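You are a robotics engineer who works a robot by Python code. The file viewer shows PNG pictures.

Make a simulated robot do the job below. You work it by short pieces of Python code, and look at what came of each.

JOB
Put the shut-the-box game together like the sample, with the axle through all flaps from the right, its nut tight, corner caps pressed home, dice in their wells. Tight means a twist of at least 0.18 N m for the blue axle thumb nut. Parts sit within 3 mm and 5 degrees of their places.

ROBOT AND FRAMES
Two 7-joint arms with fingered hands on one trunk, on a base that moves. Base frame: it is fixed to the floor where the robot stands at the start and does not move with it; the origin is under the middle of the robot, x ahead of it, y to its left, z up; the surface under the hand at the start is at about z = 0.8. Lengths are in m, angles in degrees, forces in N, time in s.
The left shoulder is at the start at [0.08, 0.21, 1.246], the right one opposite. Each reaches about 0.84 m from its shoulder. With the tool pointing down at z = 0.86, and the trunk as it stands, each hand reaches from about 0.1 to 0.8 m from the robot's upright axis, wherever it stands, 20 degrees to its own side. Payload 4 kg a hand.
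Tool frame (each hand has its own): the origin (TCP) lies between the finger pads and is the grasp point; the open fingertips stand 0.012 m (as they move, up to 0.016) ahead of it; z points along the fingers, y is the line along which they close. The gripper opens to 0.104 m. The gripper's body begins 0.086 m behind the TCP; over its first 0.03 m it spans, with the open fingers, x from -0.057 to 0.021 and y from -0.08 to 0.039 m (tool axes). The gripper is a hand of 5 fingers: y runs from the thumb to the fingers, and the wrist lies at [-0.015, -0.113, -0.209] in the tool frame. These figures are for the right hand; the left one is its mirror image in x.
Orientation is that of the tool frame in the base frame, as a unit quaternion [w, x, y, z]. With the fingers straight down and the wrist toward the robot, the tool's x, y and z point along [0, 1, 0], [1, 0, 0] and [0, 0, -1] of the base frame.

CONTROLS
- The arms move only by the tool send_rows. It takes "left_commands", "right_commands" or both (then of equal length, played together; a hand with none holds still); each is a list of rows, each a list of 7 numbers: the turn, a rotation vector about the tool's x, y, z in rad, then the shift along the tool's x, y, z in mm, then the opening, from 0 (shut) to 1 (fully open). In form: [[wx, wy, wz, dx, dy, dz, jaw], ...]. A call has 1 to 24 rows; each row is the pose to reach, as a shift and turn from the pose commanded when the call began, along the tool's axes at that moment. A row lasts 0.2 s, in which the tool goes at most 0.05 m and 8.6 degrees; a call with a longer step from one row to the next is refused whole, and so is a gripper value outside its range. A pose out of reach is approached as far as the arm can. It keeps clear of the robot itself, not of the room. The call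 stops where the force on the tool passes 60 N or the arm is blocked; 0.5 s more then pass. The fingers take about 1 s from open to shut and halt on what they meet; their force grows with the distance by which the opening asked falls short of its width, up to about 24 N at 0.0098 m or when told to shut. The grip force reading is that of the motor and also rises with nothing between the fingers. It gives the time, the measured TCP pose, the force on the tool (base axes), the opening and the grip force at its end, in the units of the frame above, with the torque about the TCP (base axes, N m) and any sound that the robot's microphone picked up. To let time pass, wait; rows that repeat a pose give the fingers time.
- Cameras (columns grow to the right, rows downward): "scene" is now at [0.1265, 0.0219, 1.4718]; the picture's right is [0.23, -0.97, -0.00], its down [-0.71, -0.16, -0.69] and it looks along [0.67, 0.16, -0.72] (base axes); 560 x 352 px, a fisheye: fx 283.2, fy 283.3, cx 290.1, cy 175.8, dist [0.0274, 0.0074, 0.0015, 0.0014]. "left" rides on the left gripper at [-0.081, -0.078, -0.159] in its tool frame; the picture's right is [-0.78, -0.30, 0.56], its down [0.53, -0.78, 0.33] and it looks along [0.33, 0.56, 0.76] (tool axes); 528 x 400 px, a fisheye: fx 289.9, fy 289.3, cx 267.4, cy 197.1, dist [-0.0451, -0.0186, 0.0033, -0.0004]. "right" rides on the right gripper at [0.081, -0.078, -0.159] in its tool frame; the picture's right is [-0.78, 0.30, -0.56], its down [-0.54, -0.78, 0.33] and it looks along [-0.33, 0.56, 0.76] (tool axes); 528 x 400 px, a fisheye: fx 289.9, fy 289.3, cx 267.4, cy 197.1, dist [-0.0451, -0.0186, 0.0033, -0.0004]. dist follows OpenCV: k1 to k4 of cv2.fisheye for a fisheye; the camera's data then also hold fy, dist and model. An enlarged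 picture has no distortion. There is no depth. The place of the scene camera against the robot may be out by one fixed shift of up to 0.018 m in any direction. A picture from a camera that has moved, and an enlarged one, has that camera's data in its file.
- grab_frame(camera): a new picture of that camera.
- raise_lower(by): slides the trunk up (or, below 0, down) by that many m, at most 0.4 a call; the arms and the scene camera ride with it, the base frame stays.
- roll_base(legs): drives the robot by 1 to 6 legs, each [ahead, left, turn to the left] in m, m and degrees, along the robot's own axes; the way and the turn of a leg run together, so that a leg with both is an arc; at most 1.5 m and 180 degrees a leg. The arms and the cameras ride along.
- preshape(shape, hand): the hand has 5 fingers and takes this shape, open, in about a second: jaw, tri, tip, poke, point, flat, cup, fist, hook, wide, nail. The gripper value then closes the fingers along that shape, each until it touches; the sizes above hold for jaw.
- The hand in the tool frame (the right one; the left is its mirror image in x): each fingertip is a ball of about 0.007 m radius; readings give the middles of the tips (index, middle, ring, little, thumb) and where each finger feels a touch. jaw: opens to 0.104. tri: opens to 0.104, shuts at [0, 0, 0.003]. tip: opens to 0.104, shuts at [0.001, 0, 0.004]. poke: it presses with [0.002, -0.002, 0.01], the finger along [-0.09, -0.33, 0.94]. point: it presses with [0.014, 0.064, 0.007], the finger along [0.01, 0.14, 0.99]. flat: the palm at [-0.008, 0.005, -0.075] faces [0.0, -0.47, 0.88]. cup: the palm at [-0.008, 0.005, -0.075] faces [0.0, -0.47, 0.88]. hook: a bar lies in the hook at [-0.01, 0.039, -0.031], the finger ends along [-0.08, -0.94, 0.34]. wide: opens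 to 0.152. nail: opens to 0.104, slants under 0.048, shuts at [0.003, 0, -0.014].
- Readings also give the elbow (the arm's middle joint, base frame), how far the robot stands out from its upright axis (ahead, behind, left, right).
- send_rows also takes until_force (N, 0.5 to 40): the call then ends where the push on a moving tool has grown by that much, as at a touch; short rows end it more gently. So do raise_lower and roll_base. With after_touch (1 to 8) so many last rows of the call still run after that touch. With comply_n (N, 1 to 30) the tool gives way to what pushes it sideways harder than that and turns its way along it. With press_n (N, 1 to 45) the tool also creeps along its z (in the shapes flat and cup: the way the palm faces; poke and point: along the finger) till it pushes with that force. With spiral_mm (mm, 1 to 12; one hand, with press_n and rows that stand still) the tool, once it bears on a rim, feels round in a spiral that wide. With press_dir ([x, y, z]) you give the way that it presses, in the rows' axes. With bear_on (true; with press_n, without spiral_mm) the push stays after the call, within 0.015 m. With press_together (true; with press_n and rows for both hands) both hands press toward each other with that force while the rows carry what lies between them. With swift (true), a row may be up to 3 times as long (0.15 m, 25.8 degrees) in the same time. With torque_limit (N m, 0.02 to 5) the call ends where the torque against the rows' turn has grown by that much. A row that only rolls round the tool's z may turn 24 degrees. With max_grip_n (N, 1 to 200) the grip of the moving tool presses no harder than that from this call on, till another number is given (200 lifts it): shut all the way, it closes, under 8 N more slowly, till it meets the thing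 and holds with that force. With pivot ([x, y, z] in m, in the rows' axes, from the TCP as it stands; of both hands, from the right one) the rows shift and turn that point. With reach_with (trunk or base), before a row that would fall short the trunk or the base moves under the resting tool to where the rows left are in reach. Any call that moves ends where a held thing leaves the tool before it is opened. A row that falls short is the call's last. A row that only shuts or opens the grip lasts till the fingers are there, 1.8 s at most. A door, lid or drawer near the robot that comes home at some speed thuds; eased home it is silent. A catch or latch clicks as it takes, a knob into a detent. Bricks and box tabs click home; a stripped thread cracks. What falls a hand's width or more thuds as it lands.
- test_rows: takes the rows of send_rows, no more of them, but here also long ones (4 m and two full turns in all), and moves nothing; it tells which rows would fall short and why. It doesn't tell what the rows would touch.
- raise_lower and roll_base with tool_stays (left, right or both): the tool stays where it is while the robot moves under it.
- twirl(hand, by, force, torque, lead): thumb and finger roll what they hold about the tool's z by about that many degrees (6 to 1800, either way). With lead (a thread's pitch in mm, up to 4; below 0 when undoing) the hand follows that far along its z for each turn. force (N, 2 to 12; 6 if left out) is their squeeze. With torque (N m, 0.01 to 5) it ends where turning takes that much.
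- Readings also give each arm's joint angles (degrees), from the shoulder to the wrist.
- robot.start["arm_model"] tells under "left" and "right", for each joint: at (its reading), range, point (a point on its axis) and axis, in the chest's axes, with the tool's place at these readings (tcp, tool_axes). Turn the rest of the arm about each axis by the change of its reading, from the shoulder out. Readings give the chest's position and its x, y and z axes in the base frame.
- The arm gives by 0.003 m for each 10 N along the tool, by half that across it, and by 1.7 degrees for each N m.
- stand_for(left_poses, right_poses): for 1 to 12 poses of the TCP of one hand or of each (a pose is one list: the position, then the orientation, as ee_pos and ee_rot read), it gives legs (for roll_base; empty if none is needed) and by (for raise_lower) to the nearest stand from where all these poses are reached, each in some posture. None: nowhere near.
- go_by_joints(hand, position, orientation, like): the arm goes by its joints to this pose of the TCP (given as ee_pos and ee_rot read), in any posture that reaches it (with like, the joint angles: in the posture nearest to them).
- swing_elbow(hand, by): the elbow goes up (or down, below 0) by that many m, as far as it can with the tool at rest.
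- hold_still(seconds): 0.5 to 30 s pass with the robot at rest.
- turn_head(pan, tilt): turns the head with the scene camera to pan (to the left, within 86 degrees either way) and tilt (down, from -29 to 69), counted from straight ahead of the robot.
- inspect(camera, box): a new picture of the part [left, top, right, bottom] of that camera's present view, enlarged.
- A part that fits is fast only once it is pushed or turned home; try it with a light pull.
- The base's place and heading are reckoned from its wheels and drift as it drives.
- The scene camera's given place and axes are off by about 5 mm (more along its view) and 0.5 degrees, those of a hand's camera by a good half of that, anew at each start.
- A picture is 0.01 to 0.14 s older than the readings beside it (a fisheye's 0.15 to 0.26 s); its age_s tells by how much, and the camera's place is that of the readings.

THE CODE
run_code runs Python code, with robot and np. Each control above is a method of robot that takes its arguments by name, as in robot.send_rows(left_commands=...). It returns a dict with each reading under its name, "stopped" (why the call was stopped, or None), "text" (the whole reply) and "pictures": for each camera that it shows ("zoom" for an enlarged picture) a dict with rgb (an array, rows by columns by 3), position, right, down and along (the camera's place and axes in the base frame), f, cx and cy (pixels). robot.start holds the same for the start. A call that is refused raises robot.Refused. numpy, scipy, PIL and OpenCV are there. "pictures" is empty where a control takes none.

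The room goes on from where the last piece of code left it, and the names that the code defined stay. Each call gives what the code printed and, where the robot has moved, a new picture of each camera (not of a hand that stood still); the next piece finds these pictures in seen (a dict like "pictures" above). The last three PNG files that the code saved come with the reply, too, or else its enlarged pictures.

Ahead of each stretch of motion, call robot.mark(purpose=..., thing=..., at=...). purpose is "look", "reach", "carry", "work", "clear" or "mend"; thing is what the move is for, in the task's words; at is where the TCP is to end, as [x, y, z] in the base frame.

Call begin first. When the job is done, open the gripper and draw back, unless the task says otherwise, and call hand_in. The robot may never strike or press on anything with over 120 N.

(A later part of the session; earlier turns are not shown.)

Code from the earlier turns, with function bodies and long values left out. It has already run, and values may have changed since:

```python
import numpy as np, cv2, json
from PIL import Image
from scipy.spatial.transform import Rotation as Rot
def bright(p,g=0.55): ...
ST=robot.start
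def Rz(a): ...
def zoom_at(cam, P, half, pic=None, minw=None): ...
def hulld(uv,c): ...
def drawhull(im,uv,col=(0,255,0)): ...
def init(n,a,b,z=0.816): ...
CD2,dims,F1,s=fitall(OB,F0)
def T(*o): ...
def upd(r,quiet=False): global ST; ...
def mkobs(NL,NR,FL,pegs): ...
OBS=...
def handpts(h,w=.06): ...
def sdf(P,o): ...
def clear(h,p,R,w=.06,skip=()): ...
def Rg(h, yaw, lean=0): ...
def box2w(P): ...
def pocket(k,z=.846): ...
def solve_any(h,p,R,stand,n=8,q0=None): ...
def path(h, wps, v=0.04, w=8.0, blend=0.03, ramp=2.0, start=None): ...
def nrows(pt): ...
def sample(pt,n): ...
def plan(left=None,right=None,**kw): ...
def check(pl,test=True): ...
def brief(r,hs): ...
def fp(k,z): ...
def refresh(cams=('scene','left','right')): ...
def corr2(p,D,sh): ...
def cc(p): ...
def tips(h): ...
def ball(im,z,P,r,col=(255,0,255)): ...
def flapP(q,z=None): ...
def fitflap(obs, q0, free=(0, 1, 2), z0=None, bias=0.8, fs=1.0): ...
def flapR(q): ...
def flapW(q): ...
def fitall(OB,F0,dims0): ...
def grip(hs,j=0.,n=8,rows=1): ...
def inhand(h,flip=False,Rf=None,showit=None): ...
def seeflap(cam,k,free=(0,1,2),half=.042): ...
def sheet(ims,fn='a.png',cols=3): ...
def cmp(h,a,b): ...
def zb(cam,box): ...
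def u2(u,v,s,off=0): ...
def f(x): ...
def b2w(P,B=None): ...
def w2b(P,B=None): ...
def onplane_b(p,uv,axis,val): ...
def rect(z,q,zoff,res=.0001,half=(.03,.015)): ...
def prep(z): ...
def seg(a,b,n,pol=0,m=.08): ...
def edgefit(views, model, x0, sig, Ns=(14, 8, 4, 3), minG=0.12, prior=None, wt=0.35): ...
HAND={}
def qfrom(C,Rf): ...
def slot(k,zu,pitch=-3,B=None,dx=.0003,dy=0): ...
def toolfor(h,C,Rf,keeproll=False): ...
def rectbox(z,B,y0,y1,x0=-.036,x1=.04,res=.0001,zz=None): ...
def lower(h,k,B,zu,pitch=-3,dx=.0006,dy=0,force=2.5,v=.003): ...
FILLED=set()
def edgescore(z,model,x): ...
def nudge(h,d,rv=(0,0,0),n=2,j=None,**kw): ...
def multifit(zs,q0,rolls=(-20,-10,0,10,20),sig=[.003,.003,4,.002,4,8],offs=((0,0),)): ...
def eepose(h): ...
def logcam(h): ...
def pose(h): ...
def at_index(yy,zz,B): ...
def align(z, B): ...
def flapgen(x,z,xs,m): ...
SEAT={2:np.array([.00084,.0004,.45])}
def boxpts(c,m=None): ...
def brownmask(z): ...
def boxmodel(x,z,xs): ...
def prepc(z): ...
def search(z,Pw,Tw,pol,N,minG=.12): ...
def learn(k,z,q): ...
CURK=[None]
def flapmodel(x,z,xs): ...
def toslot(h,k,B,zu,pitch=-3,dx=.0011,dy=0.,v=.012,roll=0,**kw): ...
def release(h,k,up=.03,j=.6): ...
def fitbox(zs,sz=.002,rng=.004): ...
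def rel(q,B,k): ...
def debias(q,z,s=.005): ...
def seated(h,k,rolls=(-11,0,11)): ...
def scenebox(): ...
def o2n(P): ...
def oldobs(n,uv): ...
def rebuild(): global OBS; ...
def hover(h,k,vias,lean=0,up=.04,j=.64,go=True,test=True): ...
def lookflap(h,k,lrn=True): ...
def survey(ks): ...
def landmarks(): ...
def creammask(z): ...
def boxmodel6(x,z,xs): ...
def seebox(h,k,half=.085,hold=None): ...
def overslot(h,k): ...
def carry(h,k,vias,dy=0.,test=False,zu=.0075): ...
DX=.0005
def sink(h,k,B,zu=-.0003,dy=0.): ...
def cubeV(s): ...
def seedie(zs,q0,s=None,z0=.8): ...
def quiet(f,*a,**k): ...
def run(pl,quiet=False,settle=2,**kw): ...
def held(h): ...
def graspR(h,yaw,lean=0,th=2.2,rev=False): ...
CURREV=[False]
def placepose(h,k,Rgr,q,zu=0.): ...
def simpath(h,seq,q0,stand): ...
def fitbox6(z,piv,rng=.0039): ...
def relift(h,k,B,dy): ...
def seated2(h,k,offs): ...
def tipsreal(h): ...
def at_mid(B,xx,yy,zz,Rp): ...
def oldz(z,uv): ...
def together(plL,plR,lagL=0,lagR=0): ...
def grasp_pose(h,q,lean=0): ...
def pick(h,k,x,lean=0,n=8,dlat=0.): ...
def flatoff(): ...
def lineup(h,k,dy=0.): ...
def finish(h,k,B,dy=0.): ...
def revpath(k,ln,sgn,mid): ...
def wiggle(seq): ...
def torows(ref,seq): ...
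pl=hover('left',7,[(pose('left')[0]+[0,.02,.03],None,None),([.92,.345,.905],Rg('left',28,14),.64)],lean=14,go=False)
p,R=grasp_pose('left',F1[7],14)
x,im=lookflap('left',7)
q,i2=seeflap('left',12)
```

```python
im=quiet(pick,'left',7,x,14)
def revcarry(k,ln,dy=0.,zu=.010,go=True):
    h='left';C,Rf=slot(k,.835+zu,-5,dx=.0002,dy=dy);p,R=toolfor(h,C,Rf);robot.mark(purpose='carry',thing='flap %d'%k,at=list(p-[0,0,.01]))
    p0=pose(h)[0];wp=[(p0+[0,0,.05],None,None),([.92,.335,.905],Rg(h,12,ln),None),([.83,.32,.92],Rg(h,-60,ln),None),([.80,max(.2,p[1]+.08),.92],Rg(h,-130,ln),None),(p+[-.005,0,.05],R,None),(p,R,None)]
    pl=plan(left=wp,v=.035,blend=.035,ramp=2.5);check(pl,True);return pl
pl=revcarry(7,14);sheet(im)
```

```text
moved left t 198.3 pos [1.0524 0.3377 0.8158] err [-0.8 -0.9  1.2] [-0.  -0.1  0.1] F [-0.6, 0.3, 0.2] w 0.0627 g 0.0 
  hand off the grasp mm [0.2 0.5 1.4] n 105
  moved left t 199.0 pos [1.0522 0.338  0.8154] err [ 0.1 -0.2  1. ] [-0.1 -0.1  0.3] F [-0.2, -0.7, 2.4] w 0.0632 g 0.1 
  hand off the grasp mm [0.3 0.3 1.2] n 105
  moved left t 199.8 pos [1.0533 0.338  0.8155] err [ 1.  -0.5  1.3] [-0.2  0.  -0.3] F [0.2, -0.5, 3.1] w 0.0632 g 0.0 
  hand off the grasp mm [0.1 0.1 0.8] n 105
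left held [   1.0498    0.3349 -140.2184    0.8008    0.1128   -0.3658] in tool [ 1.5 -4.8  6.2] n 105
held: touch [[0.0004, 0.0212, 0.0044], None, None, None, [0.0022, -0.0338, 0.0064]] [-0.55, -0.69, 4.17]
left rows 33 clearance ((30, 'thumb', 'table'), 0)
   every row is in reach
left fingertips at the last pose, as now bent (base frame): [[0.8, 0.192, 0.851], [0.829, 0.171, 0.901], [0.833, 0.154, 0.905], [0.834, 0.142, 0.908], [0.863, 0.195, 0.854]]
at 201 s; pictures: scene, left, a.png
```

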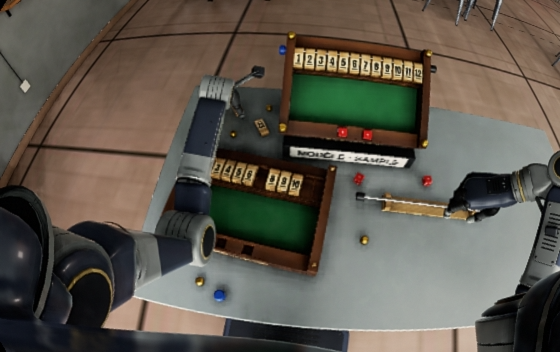

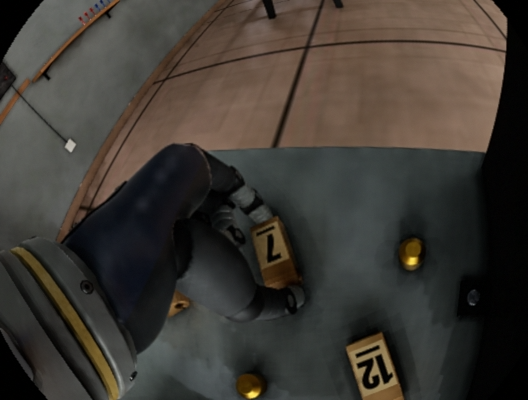

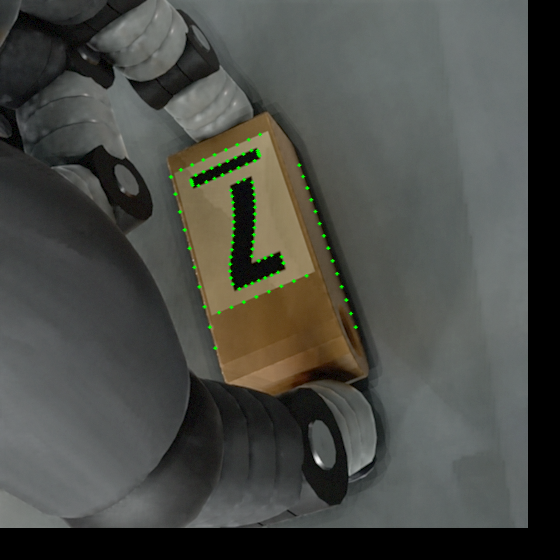

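```python
import inspect as _I
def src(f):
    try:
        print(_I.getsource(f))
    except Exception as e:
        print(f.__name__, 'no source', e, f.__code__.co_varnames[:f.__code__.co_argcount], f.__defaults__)
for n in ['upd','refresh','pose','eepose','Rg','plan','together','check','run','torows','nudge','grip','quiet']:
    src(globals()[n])
```

```text
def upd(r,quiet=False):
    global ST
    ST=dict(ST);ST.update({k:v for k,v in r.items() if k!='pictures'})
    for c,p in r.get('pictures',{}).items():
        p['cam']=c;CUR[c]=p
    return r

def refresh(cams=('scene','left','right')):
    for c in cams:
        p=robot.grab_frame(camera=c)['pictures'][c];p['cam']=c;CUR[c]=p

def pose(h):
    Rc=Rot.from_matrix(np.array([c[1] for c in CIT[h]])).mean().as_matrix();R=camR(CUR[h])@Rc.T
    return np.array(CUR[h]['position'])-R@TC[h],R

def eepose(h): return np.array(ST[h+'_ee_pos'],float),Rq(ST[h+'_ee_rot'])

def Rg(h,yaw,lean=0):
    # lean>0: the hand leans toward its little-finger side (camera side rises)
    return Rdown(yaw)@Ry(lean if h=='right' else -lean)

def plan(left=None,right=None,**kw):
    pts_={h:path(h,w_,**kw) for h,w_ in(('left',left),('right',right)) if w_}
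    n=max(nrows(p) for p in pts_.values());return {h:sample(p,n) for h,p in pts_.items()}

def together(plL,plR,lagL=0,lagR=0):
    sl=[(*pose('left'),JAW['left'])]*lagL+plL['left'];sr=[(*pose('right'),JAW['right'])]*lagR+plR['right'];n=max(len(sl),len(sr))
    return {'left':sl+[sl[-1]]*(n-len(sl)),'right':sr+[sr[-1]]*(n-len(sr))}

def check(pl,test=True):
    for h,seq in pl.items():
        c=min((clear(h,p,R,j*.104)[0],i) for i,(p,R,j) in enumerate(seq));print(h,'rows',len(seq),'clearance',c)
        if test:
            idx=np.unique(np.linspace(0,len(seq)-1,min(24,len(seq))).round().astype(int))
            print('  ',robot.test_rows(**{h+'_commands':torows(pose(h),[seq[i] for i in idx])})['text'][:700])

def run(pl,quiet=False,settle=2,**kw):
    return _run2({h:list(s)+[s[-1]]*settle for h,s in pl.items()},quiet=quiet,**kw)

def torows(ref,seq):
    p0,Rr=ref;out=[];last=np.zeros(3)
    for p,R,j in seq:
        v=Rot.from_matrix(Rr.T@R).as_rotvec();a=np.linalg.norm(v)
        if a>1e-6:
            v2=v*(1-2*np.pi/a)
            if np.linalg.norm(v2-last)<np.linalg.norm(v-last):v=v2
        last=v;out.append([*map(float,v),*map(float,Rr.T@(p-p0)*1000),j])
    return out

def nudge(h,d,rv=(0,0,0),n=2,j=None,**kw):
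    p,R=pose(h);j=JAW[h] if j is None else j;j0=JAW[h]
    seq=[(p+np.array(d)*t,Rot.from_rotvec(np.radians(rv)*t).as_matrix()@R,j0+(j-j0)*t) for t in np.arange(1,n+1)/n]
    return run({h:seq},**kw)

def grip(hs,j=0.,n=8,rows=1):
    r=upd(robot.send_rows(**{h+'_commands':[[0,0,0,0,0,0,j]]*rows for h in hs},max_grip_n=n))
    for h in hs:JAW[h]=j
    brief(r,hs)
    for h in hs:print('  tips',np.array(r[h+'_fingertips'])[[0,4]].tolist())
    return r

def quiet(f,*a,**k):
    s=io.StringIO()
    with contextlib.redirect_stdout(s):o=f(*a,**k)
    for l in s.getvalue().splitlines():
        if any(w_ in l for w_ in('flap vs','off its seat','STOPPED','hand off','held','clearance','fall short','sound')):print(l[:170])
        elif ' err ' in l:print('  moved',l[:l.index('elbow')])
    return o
at 201 s; pictures: none, as the robot has not moved
```

```python
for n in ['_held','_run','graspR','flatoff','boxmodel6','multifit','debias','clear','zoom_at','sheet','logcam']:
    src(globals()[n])
refresh(); print(pose('left'), HAND['left'], ST['left_fingertips'], ST['left_gripper_width'],ST.get('left_touch'))
CURK[0]=7
q,im=held('left'); sheet(im)
```

```text
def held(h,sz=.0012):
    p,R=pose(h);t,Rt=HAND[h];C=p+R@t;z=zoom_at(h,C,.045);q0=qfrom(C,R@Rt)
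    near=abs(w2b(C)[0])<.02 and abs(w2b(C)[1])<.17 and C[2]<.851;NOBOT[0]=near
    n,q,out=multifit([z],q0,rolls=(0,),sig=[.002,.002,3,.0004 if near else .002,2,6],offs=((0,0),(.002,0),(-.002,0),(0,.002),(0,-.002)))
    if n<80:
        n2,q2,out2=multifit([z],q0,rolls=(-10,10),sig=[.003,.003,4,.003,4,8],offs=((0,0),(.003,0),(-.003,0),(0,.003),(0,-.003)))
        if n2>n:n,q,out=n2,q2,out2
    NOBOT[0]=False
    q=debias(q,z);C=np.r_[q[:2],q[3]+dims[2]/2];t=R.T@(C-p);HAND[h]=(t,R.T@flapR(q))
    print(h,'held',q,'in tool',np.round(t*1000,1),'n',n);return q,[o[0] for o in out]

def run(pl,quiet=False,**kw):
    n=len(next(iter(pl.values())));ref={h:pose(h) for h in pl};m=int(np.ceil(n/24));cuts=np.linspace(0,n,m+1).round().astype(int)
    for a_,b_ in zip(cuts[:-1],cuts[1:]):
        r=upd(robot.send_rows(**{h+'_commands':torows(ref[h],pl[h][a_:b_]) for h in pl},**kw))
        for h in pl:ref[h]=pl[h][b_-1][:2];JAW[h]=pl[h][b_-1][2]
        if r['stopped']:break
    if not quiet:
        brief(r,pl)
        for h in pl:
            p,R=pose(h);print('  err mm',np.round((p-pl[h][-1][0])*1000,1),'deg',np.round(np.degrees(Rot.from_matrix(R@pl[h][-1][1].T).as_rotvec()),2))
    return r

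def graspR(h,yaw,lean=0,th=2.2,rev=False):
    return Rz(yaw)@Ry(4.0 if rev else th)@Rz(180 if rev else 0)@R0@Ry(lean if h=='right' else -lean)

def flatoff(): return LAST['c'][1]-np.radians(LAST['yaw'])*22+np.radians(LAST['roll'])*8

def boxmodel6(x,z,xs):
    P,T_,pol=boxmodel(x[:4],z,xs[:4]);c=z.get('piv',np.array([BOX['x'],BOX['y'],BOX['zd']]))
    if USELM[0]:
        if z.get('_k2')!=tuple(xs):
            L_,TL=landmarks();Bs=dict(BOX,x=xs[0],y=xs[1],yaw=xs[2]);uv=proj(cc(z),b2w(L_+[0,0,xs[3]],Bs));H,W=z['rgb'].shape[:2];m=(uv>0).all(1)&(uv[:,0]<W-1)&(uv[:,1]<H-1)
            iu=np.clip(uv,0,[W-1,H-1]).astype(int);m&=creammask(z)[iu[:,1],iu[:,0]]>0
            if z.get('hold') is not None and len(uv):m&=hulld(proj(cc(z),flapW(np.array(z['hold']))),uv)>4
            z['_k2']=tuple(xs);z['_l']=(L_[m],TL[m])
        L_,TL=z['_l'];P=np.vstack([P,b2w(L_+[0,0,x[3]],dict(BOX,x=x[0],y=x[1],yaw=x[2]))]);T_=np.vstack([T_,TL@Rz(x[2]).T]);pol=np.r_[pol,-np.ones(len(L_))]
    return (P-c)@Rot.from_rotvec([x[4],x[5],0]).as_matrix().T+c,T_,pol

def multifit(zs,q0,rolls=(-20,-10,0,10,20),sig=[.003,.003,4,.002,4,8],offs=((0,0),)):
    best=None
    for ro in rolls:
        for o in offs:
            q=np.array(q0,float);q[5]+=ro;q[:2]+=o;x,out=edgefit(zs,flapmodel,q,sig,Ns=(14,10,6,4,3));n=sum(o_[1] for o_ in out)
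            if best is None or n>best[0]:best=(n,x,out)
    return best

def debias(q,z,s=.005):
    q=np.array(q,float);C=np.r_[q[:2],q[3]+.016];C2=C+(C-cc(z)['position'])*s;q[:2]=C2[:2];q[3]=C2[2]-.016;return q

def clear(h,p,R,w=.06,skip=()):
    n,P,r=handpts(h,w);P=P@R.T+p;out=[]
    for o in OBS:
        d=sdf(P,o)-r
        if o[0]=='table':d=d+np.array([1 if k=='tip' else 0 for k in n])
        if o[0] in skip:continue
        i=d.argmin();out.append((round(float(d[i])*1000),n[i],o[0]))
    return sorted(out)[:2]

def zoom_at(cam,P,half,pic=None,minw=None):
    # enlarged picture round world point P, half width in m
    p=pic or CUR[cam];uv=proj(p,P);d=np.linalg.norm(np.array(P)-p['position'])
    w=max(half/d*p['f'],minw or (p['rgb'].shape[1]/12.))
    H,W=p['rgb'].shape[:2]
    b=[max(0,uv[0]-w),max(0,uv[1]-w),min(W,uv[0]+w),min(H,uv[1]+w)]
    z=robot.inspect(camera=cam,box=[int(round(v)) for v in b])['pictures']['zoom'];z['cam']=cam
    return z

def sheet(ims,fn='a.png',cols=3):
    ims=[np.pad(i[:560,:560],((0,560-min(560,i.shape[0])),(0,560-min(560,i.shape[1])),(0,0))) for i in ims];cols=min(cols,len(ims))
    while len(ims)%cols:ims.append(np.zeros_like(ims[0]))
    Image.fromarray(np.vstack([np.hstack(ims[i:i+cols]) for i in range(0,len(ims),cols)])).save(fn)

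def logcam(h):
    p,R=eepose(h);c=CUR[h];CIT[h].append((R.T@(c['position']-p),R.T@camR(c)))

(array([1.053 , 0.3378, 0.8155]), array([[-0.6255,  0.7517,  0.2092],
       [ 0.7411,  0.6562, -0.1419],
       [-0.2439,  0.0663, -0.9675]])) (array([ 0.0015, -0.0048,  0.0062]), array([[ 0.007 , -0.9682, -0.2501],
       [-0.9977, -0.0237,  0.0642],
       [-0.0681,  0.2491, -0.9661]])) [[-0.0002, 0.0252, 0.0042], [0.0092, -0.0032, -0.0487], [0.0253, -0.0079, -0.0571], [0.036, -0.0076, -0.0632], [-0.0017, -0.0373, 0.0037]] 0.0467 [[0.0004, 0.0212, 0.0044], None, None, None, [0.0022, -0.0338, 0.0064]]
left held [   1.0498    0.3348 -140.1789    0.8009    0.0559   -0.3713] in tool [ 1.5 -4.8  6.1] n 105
at 201 s; pictures: a.png
```

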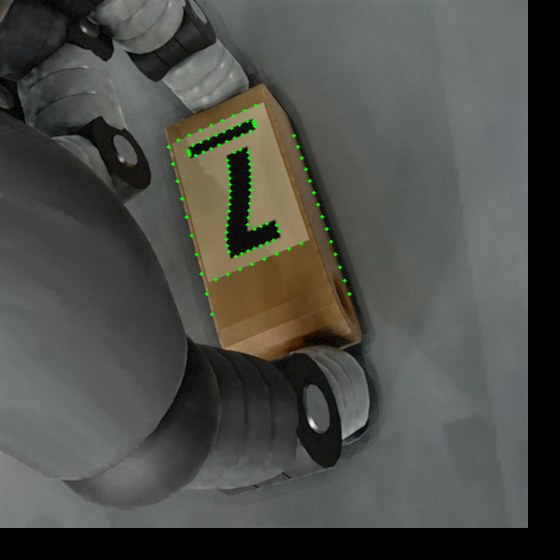

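```python
t,Rt=HAND['left'];HAND['left']=(np.array([t[0],-.0025,t[2]]),Rt)
pl=revcarry(7,14,zu=.016)
r=quiet(run,pl)
ft=np.array(ST['left_fingertips'])[[0,4]];print(ft,ST['left_gripper_width'],ST.get('left_touch'))
HAND['left']=(np.array([t[0],t[1]+ft[:,1].mean()-(-.00605),t[2]]),Rt);print(HAND['left'][0])
B,ims=overslot('left',7);sheet(ims)
```

```text
left rows 33 clearance ((30, 'thumb', 'table'), 0)
   every row is in reach
left fingertips at the last pose, as now bent (base frame): [[0.802, 0.192, 0.857], [0.832, 0.171, 0.907], [0.835, 0.154, 0.911], [0.837, 0.142, 0.914], [0.865, 0.195, 0.86]]
  moved left t 209.0 pos [0.8295 0.1907 0.8625] err [ 1.  -0.4 -2.7] [-0.   0.1  0. ] F [0.4, 0.1, 0.1] w 0.0438 g 7.4 
[[-0.0002  0.0252  0.0042]
 [-0.0012 -0.0367  0.003 ]] 0.0438 [[-0.0003, 0.0218, 0.0035], None, None, None, [-0.0002, -0.0303, 0.0053]]
[ 0.0015 -0.0045  0.0061]
left held [ 0.8347  0.1911  1.2985  0.8497 -4.3129 -0.1449] in tool [ 1.1 -5.2  4.8] n 99
left box [0.8305 0.2046 0.7217 0.834 ] [-0.02 -0.03] n 170
   flap vs pocket mm [ 4.06 -0.09 15.69] yaw 0.58 pitch -4.3 roll -0.1
at 209 s; pictures: scene, left, a.png
```

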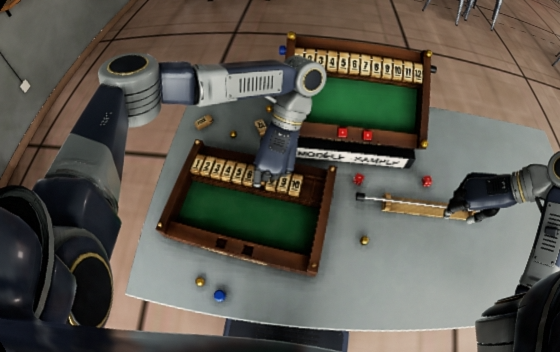

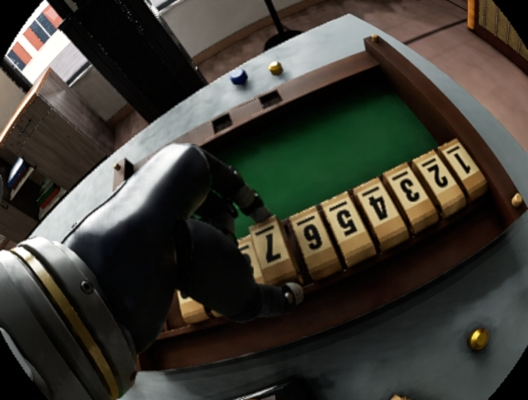

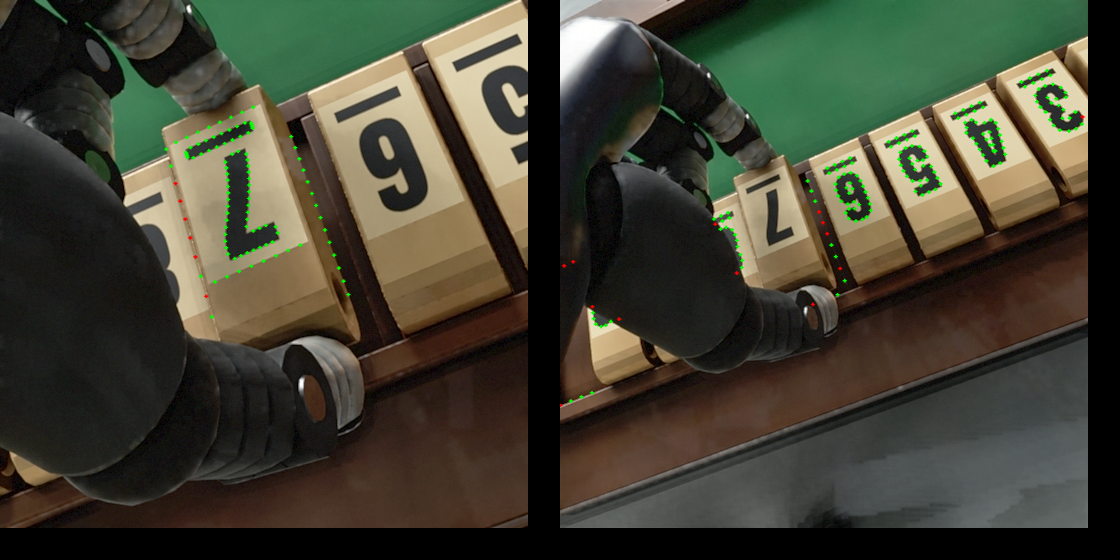

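```python
print({k:np.round(v*[1000,1000,1],2).tolist() for k,v in SEAT.items()})
B,ims=quiet(lineup,'left',7,dy=0.);print(ST.get('left_mean force'),ST['left_fingertips'][0],ST['left_fingertips'][4]);sheet(ims)
```

```text
{2: [0.91, 0.35, 0.39], 1: [0.98, 0.29, 0.09], 3: [0.14, -0.22, 0.16], 4: [1.08, -0.0, 0.06], 5: [0.73, -0.25, 0.21], 8: [1.04, -0.04, 0.44], 9: [1.22, -0.08, 0.13], 10: [0.25, -0.59, 0.16], 6: [0.53, 0.49, 0.12]}
left held [ 0.8349  0.1911  1.3716  0.8499 -4.4602 -0.2486] in tool [ 1.  -5.3  4.6] n 98
   flap vs pocket mm [ 4.18 -0.04 15.97] yaw 0.65 pitch -4.5 roll -0.2
  moved left t 210.3 pos [0.8249 0.192  0.8508] err [-0.9  1.2 -0.4] [-0.   0.2  0.1] F [0.5, -0.7, 0.5] w 0.0438 g 7.9 
left held [ 0.8303  0.1928  1.8117  0.8383 -4.8833  0.7299] in tool [ 0.5 -5.3  4.7] n 91
   flap vs pocket mm [-0.08  0.79  4.52] yaw 1.08 pitch -4.9 roll 0.7
  moved left t 211.2 pos [0.8252 0.19   0.8497] err [-0.2 -1.5 -0.4] [0.2 0.  0.2] F [-0.3, 0.4, 0.0] w 0.0438 g 8.2 
left held [ 0.8306  0.1903 -0.4429  0.8371 -4.734   1.7546] in tool [ 0.9 -5.2  4.7] n 91
   flap vs pocket mm [ 0.09 -0.74  4.06] yaw -1.21 pitch -4.7 roll 1.8
[0.03, 0.66, 0.43] [-0.0002, 0.0252, 0.0042] [0.0007, -0.036, 0.0027]
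at 211 s; pictures: scene, left, a.png
```

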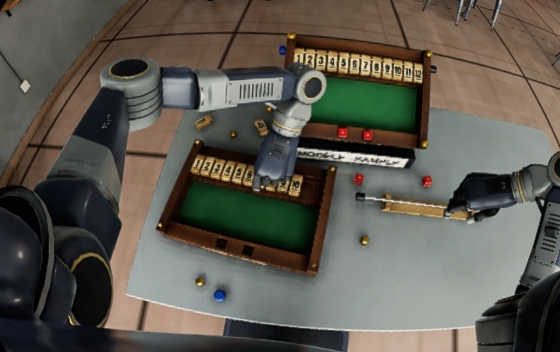

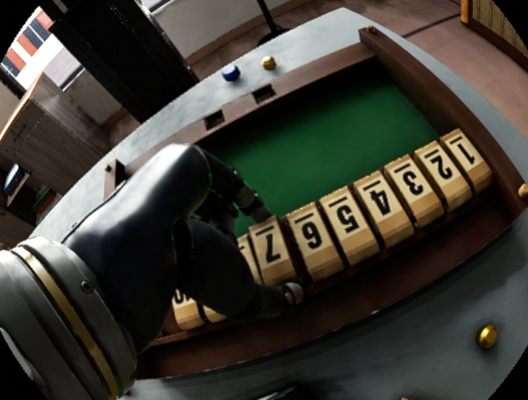

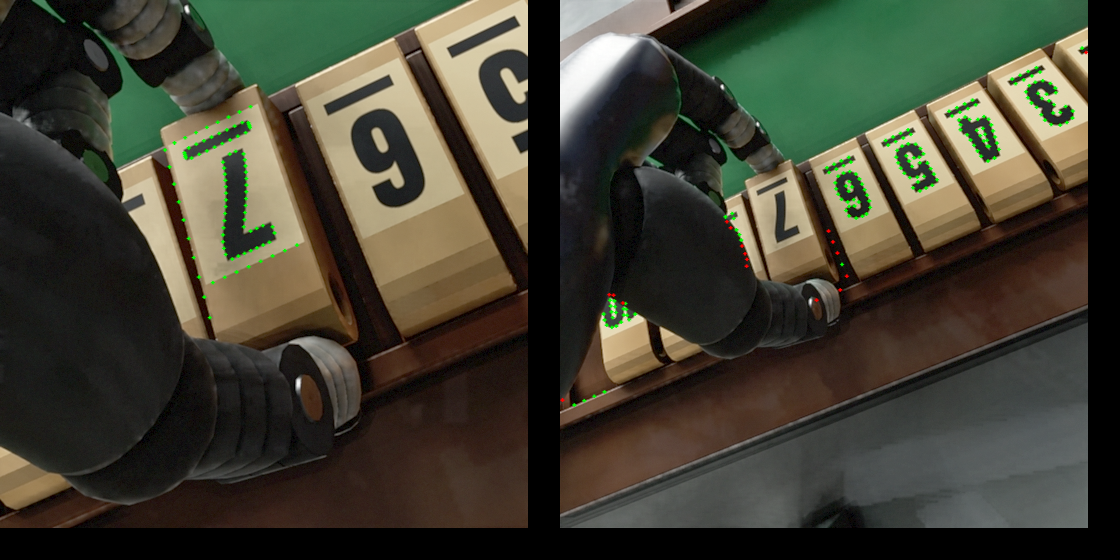

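```python
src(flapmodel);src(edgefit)
for i in range(3):
    B,ims=quiet(overslot,'left',7)
p,R=pose('left');C=p+R@HAND['left'][0];z=zoom_at('left',C,.04)
Image.fromarray(bright(z['rgb']) if True else z['rgb']).resize((1056,1056),Image.LANCZOS).save('a.png')
```

```text
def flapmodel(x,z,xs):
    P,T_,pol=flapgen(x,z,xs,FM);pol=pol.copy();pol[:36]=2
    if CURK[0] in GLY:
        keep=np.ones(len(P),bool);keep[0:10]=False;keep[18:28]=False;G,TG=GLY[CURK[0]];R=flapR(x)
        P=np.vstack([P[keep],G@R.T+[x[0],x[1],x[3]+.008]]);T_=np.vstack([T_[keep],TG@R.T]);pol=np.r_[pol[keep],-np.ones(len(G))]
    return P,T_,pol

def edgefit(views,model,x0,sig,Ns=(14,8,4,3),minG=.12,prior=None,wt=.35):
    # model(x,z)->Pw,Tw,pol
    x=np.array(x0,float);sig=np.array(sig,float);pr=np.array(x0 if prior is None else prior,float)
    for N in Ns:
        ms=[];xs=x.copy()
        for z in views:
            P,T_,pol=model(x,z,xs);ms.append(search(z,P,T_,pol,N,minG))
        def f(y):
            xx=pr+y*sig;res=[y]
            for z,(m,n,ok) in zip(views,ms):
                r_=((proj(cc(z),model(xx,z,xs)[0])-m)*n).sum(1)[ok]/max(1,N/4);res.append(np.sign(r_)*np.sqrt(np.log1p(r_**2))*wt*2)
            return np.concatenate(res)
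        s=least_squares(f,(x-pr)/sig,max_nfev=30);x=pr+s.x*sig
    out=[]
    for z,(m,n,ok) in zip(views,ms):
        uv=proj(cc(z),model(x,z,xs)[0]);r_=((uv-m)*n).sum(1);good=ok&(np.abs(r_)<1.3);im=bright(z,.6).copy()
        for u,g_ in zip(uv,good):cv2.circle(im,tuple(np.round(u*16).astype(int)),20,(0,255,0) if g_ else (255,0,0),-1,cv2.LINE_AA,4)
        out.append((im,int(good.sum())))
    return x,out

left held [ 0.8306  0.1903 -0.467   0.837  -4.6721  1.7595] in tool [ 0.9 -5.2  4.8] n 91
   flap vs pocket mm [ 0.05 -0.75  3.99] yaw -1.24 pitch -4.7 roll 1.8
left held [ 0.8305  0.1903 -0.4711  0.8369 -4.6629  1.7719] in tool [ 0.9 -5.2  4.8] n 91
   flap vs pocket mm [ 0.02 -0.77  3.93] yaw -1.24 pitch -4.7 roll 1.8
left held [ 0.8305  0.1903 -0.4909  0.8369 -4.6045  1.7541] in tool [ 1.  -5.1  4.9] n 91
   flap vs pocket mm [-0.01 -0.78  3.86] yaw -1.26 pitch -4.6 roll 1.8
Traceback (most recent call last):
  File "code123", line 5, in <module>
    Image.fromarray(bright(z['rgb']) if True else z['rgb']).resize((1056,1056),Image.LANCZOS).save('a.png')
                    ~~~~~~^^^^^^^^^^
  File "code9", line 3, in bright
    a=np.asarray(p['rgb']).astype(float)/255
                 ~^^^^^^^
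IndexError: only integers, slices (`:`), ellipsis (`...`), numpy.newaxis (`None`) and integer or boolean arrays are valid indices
at 211 s; pictures: 916_zoom.png, 917_zoom.png, 918_zoom.png
```

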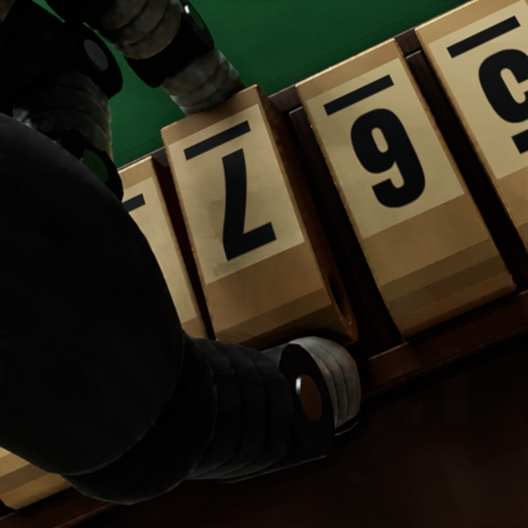

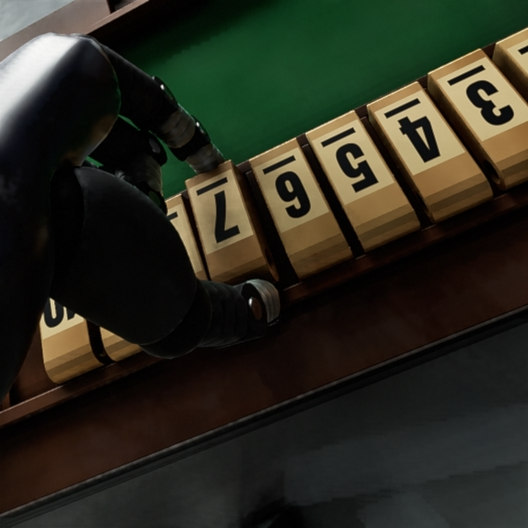

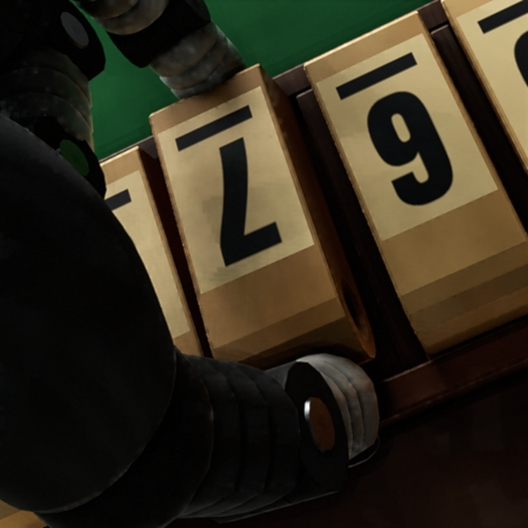

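```python
print(ST.get('left_touch'))
quiet(toslot,'left',7,B,.0032,pitch=-5,dx=DX,dy=0.,v=.005)
B,ims=quiet(overslot,'left',7);print(flatoff(),ST.get('left_mean force'),ST['left_fingertips'][0],ST['left_fingertips'][4],ST.get('left_touch'));sheet(ims)
```

```text
[[-0.0004, 0.022, 0.0042], None, None, None, [-0.0008, -0.0298, 0.005]]
  moved left t 212.1 pos [0.8268 0.1915 0.8494] err [1.1 0.7 0.4] [ 0.1  0.1 -0.3] F [0.2, 0.7, 0.2] w 0.0438 g 7.9 
left held [ 0.8321  0.1918  0.8011  0.8365 -4.9382 -0.7664] in tool [ 1.  -5.1  4.9] n 91
   flap vs pocket mm [0.83 0.09 2.8 ] yaw 0.1 pitch -4.9 roll -0.8
-0.0536290847786203 [0.12, 0.21, -0.09] [-0.0002, 0.0252, 0.0042] [0.0007, -0.036, 0.0027] [[0.0001, 0.0217, 0.0043], None, None, None, [-0.0003, -0.0303, 0.0049]]
at 212 s; pictures: scene, a.png
```

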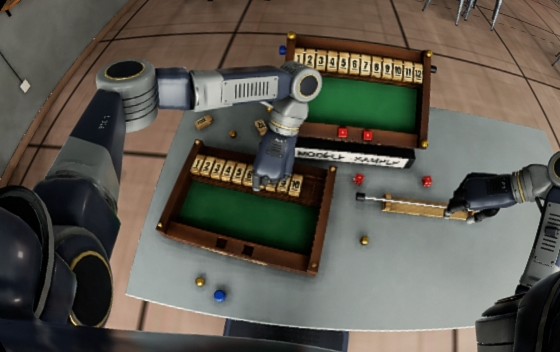

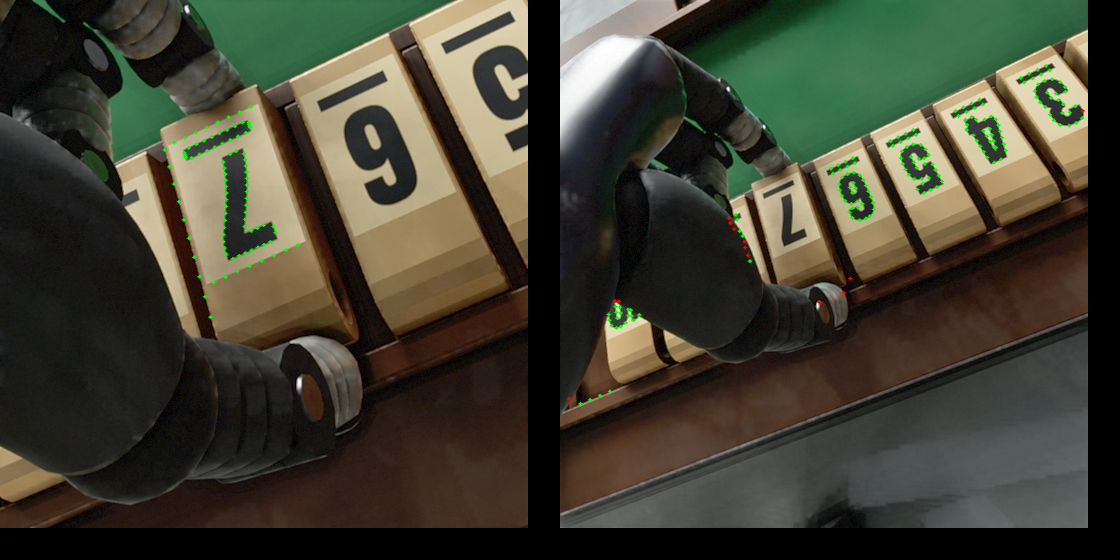

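```python
release.__defaults__=(.03,.68)
B,ims=quiet(finish,'left',7,B,dy=0.);print(FILLED);sheet(ims)
```

```text
moved left t 213.0 pos [0.8256 0.1915 0.8466] err [-1.  -0.1 -0.1] [-0. -0. -0.] F [0.4, 0.6, 0.3] w 0.0438 g 7.8 
left held [ 0.8308  0.1916  0.8267  0.8337 -4.8673 -1.6209] in tool [ 1.1 -5.1  5. ] n 91
   flap vs pocket mm [0.51 0.24 0.18] yaw 0.18 pitch -4.9 roll -1.6
  moved left t 215.4 pos [0.8262 0.1913 0.8755] err [ 0.6 -0.1 -1.1] [-0.  -0.   0.1] F [0.3, -0.9, 0.3] w 0.0732 g 0.1 
   flap 7 off its seat mm [0.48 0.03 0.7 ] yaw -0.2 pitch -0.3 roll -1.1 n 91
{1, 2, 3, 4, 5, 6, 7, 8, 9, 10}
at 215 s; pictures: scene, left, a.png
```

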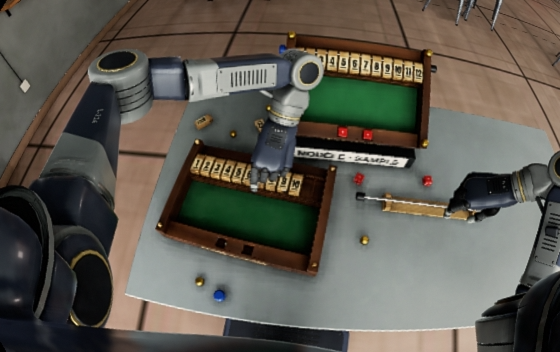

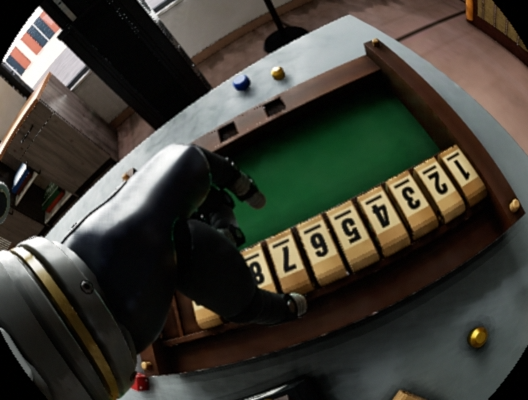

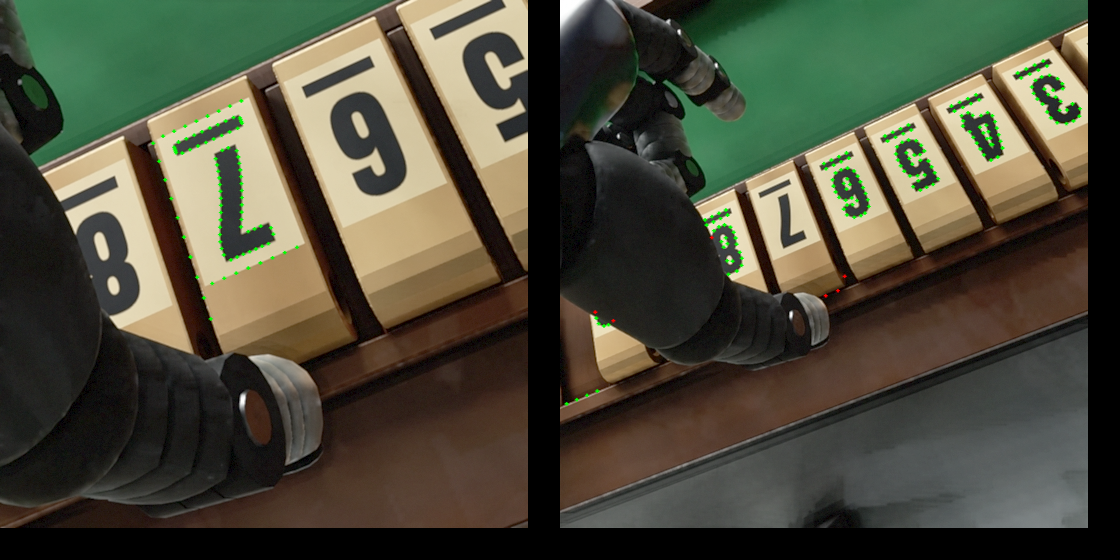

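```python
DZ=[.0011]
def grasp_pose(h,q,lean=0):
    R=graspR(h,q[2],lean,rev=CURREV[0]);mid=np.r_[q[:2],q[3] if len(q)>3 else .8]+[0,0,.0106+(DZ[0] if CURREV[0] else 0)]+Rz(q[2])@[.0005,0,0]
    return mid-R@[0,0,.0035],R
CURREV[0]=True
refresh()
q,im=seeflap('scene',12);q2,im2=seeflap('scene',11);sheet([im,im2])
h='left';ln=10
vias=[([.81,.245,.915],Rg(h,-130,12),.64),([.84,.29,.925],Rg(h,-60,ln),None),([.92,.28,.915],Rg(h,5,ln),None)]
pl=hover('left',12,vias,lean=ln,go=False)
print([ (i,clear(h,p,R,j*.104)[0]) for i,(p,R,j) in enumerate(pl[h])][::3])
print(OBS)
```

```text
scene flap 12 [   0.9947    0.2426 -140.9696    0.8       0.        0.    ] res 0.57 moved [ 0.4 -0.8] 0.1
scene flap 11 [  0.9813   0.4136 -39.5806   0.8      0.       0.    ] res 0.25 moved [1.1 0.3] 0.0
left rows 30 clearance ((19, 'thumb', 'sample'), 29)
   every row is in reach
left fingertips at the last pose, as now bent (base frame): [[1.025, 0.27, 0.856], [0.976, 0.254, 0.901], [0.962, 0.265, 0.907], [0.953, 0.274, 0.91], [0.959, 0.217, 0.851]]
[(0, (33, 'thumb', 'scap')), (3, (67, 'thumb', 'scap')), (6, (80, 'curl', 'scap')), (9, (82, 'curl', 'scap')), (12, (75, 'tip', 'wall')), (15, (73, 'tip', 'wall')), (18, (78, 'tip', 'wall')), (21, (86, 'index', 'sample')), (24, (89, 'index', 'sample')), (27, (36, 'thumb', 'sample'))]
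[('sample', array([1.0681, 0.0145, 0.9413]), array([[ 0.1462,  0.8187, -0.5553],
       [-0.9893,  0.121 , -0.0821],
       [ 0.    ,  0.5614,  0.8276]]), array([0.181, 0.126, 0.026])), ('scap', array([0.9324, 0.1663, 0.9052]), array([[ 0.1462,  0.8187, -0.5553],
       [-0.9893,  0.121 , -0.0821],
       [ 0.    ,  0.5614,  0.8276]]), array([0.008, 0.008, 0.008])), ('scap', array([ 0.9822, -0.17  ,  0.9052]), array([[ 0.1462,  0.8187, -0.5553],
       [-0.9893,  0.121 , -0.0821],
       [ 0.    ,  0.5614,  0.8276]]), array([0.008, 0.008, 0.008])), ('scap', array([1.1175, 0.1937, 1.032 ]), array([[ 0.1462,  0.8187, -0.5553],
       [-0.9893,  0.121 , -0.0821],
       [ 0.    ,  0.5614,  0.8276]]), array([0.008, 0.008, 0.008])), ('scap', array([ 1.1672, -0.1427,  1.032 ]), array([[ 0.1462,  0.8187, -0.5553],
       [-0.9893,  0.121 , -0.0821],
       [ 0.    ,  0.5614,  0.8276]]), array([0.008, 0.008, 0.008])), ('stand', array([1.0518, 0.0121, 0.82  ]), array([[ 0.1462,  0.9893,  0.    ],
       [-0.9893,  0.1462,  0.    ],
       [ 0.    , -0.    ,  1.    ]]), array([0.172, 0.1  , 0.025])), ('wall', array([0.769, 0.034, 0.825]), array([[ 0.9999, -0.0129,  0.    ],
       [ 0.0129,  0.9999,  0.    ],
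       [ 0.    ,  0.    ,  1.    ]]), array([0.126 , 0.0105, 0.0255])), ('peg', array([0.656 , 0.0325, 0.855 ]), array([[ 0.9999, -0.0129,  0.    ],
       [ 0.0129,  0.9999,  0.    ],
       [ 0.    ,  0.    ,  1.    ]]), array([0.004, 0.004, 0.005])), ('peg', array([0.882 , 0.0354, 0.855 ]), array([[ 0.9999, -0.0129,  0.    ],
       [ 0.0129,  0.9999,  0.    ],
       [ 0.    ,  0.    ,  1.    ]]), array([0.004, 0.004, 0.005])), ('wall', array([0.7646, 0.374 , 0.825 ]), array([[ 0.9999, -0.0129,  0.    ],
       [ 0.0129,  0.9999,  0.    ],
       [ 0.    ,  0.    ,  1.    ]]), array([0.126 , 0.0105, 0.0255])), ('peg', array([0.6516, 0.3725, 0.855 ]), array([[ 0.9999, -0.0129,  0.    ],
       [ 0.0129,  0.9999,  0.    ],
       [ 0.    ,  0.    ,  1.    ]]), array([0.004, 0.004, 0.005])), ('peg', array([0.8776, 0.3754, 0.855 ]), array([[ 0.9999, -0.0129,  0.    ],
       [ 0.0129,  0.9999,  0.    ],
       [ 0.    ,  0.    ,  1.    ]]), array([0.004, 0.004, 0.005])), ('front', array([0.6618, 0.2026, 0.815 ]), array([[ 0.9999, -0.0129,  0.    ],
       [ 0.0129,  0.9999,  0.    ],
       [ 0.    ,  0.    ,  1.    ]]), array([0.02 , 0.16 , 0.016])), ('table', array([ 0.913 , -0.2182,  0.78  ]), array([[ 0.9877, -0.1564,  0.    ],
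       [ 0.1564,  0.9877,  0.    ],
       [ 0.    ,  0.    ,  1.    ]]), array([0.325, 0.7  , 0.02 ]))]
at 215 s; pictures: scene, a.png
```

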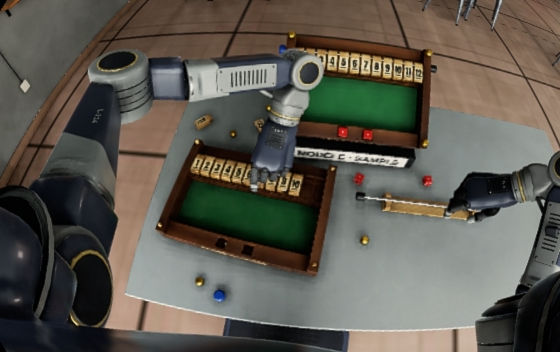

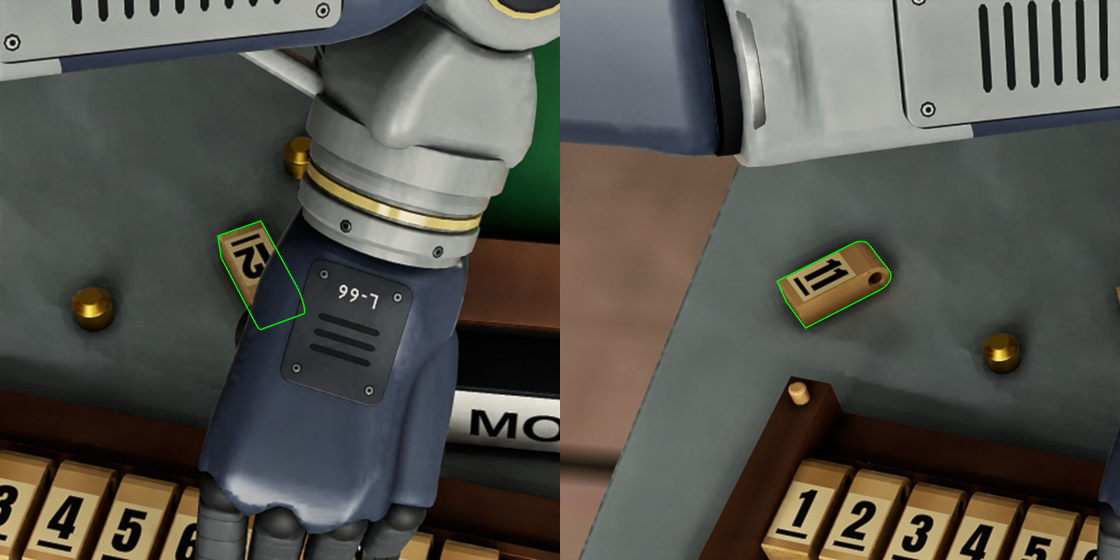

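```python
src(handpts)
def clearall(h,p,R,w,obs=None):
    n,P,r=handpts(h,w);P=P@R.T+p;out={}
    for o in (obs or OBS):
        d=sdf(P,o)-r
        for k,dd in zip(n,d):
            if o[0]=='table' and k=='tip':continue
            if k not in out or dd<out[k][0]:out[k]=(dd,o[0])
    return {k:(round(v[0]*1000),v[1]) for k,v in out.items()}
for ln in (6,10,14,18):
    p,R=grasp_pose('left',F1[12],ln);print(ln,clearall('left',p,R,.066))
    C,Rf=slot(12,.835,-5);Rt=R.T@Rz(F1[12][2]);R2=Rf@Rt.T;print('   at slot',clearall('left',C+[0,0,.005],R2,.07))
```

```text
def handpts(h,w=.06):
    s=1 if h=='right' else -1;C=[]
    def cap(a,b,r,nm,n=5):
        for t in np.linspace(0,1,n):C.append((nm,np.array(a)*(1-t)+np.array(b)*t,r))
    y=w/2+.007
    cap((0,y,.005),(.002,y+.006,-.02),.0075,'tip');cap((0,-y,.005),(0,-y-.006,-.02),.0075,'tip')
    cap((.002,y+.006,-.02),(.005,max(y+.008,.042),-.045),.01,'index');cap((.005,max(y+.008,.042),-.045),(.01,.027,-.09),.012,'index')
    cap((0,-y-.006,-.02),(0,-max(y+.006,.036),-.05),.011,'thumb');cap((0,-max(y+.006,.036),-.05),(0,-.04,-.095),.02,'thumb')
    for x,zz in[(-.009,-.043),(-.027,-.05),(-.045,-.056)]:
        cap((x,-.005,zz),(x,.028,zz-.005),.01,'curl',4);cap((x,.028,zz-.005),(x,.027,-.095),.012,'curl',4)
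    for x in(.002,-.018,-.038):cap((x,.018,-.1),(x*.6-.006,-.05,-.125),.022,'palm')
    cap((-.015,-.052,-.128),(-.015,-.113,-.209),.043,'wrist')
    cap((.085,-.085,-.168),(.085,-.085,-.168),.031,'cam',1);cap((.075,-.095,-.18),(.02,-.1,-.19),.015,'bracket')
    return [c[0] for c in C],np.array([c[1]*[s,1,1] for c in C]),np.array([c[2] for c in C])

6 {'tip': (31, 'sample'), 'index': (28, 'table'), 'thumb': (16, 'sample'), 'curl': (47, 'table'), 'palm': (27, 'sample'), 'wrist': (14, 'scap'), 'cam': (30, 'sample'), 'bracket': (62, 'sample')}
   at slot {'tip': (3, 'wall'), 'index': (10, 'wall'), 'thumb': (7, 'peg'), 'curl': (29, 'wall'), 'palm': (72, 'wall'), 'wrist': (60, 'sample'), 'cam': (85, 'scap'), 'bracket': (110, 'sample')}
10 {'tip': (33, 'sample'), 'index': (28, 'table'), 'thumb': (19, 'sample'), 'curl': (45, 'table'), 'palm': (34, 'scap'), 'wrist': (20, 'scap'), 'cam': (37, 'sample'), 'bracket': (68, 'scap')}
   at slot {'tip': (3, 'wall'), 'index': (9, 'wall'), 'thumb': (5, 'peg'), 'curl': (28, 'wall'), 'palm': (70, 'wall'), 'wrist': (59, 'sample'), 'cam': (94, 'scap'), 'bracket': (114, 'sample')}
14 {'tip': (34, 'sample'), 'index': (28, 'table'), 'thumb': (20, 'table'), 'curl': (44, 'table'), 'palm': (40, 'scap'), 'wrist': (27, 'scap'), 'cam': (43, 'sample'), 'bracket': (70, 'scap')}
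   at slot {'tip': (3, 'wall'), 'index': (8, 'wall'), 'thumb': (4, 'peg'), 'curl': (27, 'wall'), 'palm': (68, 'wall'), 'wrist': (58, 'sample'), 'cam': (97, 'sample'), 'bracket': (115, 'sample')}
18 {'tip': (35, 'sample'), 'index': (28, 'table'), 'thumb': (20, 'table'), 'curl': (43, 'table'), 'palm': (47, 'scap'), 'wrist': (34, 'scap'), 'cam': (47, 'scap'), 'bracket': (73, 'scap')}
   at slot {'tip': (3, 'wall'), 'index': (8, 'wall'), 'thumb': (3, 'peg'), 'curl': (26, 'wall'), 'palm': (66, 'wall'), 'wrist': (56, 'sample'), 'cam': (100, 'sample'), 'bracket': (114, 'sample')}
at 215 s; pictures: none, as the robot has not moved
```

```python
ln=9
vias=[([.81,.245,.915],Rg(h,-130,12),.64),([.84,.29,.925],Rg(h,-60,ln),None),([.93,.285,.915],Rg(h,8,ln),None)]
pl=quiet(hover,'left',12,vias,lean=ln,test=False)
x,im=lookflap('left',12);sheet([im])
```

```text
left rows 30 clearance ((18, 'thumb', 'sample'), 29)
  moved left t 222.7 pos [0.9922 0.2426 0.8568] err [-1.2 -0.7  1.6] [-0.1 -0.4 -0. ] F [-1.1, 0.9, -0.2] w 0.0695 g 0.0 
left flap 12 [   0.9945    0.2416 -141.1261    0.8       0.        0.    ] res 49.29 moved [ 0.1 -1.8] -0.0
glyph 82
  flap 12 [   0.9949    0.2423 -140.9902    0.7998   -0.0086   -0.0204] n 138
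at 223 s; pictures: scene, left, a.png
```

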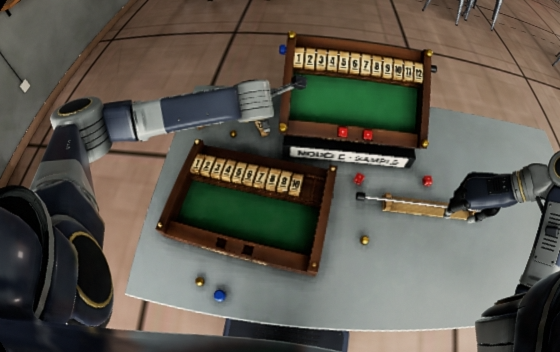

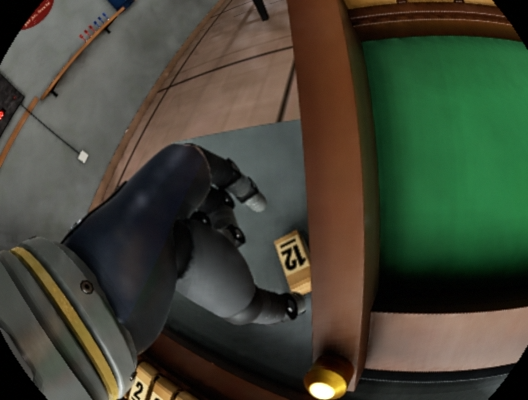

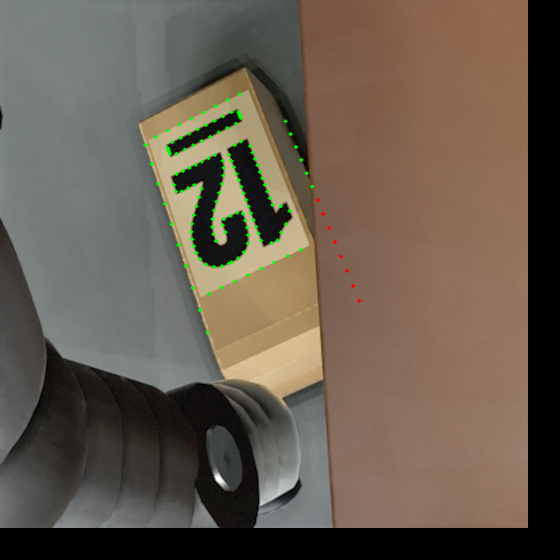

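```python
def down(h,k,x,lean):
    p,R=grasp_pose(h,x,lean);run(plan(**{h:[(p+[0,0,.012],R,.63),(p,R,.62)]},v=.018,blend=.006,ramp=1.5))
def refit(h,k,x,lean):
    CURK[0]=k;z=zoom_at(h,np.r_[x[:2],.812],.045);nn,x,out=multifit([z],np.r_[x[:3],.8012,0,0],rolls=(0,),sig=[.003,.003,3,.002,.1,.1],offs=((0,0),(.002,0),(-.002,0),(0,.002),(0,-.002)));x=debias(x,z)
    p,R=grasp_pose(h,x,lean);p0,R_=pose(h);e=(p0-p)@Rz(x[2])*1000;print('  hand off the grasp mm',np.round(e,1),'n',nn,x,'F',ST.get(h+'_mean force'),ST.get(h+'_touch'),tipsreal(h)[:,2]);return x,out[0][0]
down('left',12,x,9);x2,im=refit('left',12,x,9);sheet([im])
```

```text
left t 224.1 pos [0.9931 0.2432 0.8146] err [-0.9  1.  -0.4] [-0.2  0.3 -0.2] F [0.5, -0.7, 0.3] w 0.0664 g 0.0 elbow [0.7  0.44 1.09] q [  31   66 -104   82   24  -71  107]
  hand off the grasp mm [-1.   2.5 -1.5] n 10 [   0.9919    0.2448 -150.9464    0.8009   -0.0055    0.0001] F [-0.28, -0.33, 0.2] [[0.0005, 0.0221, 0.0042], None, None, None, [-0.0002, -0.0302, 0.0052]] [0.812  0.8077]
at 224 s; pictures: scene, left, a.png
```

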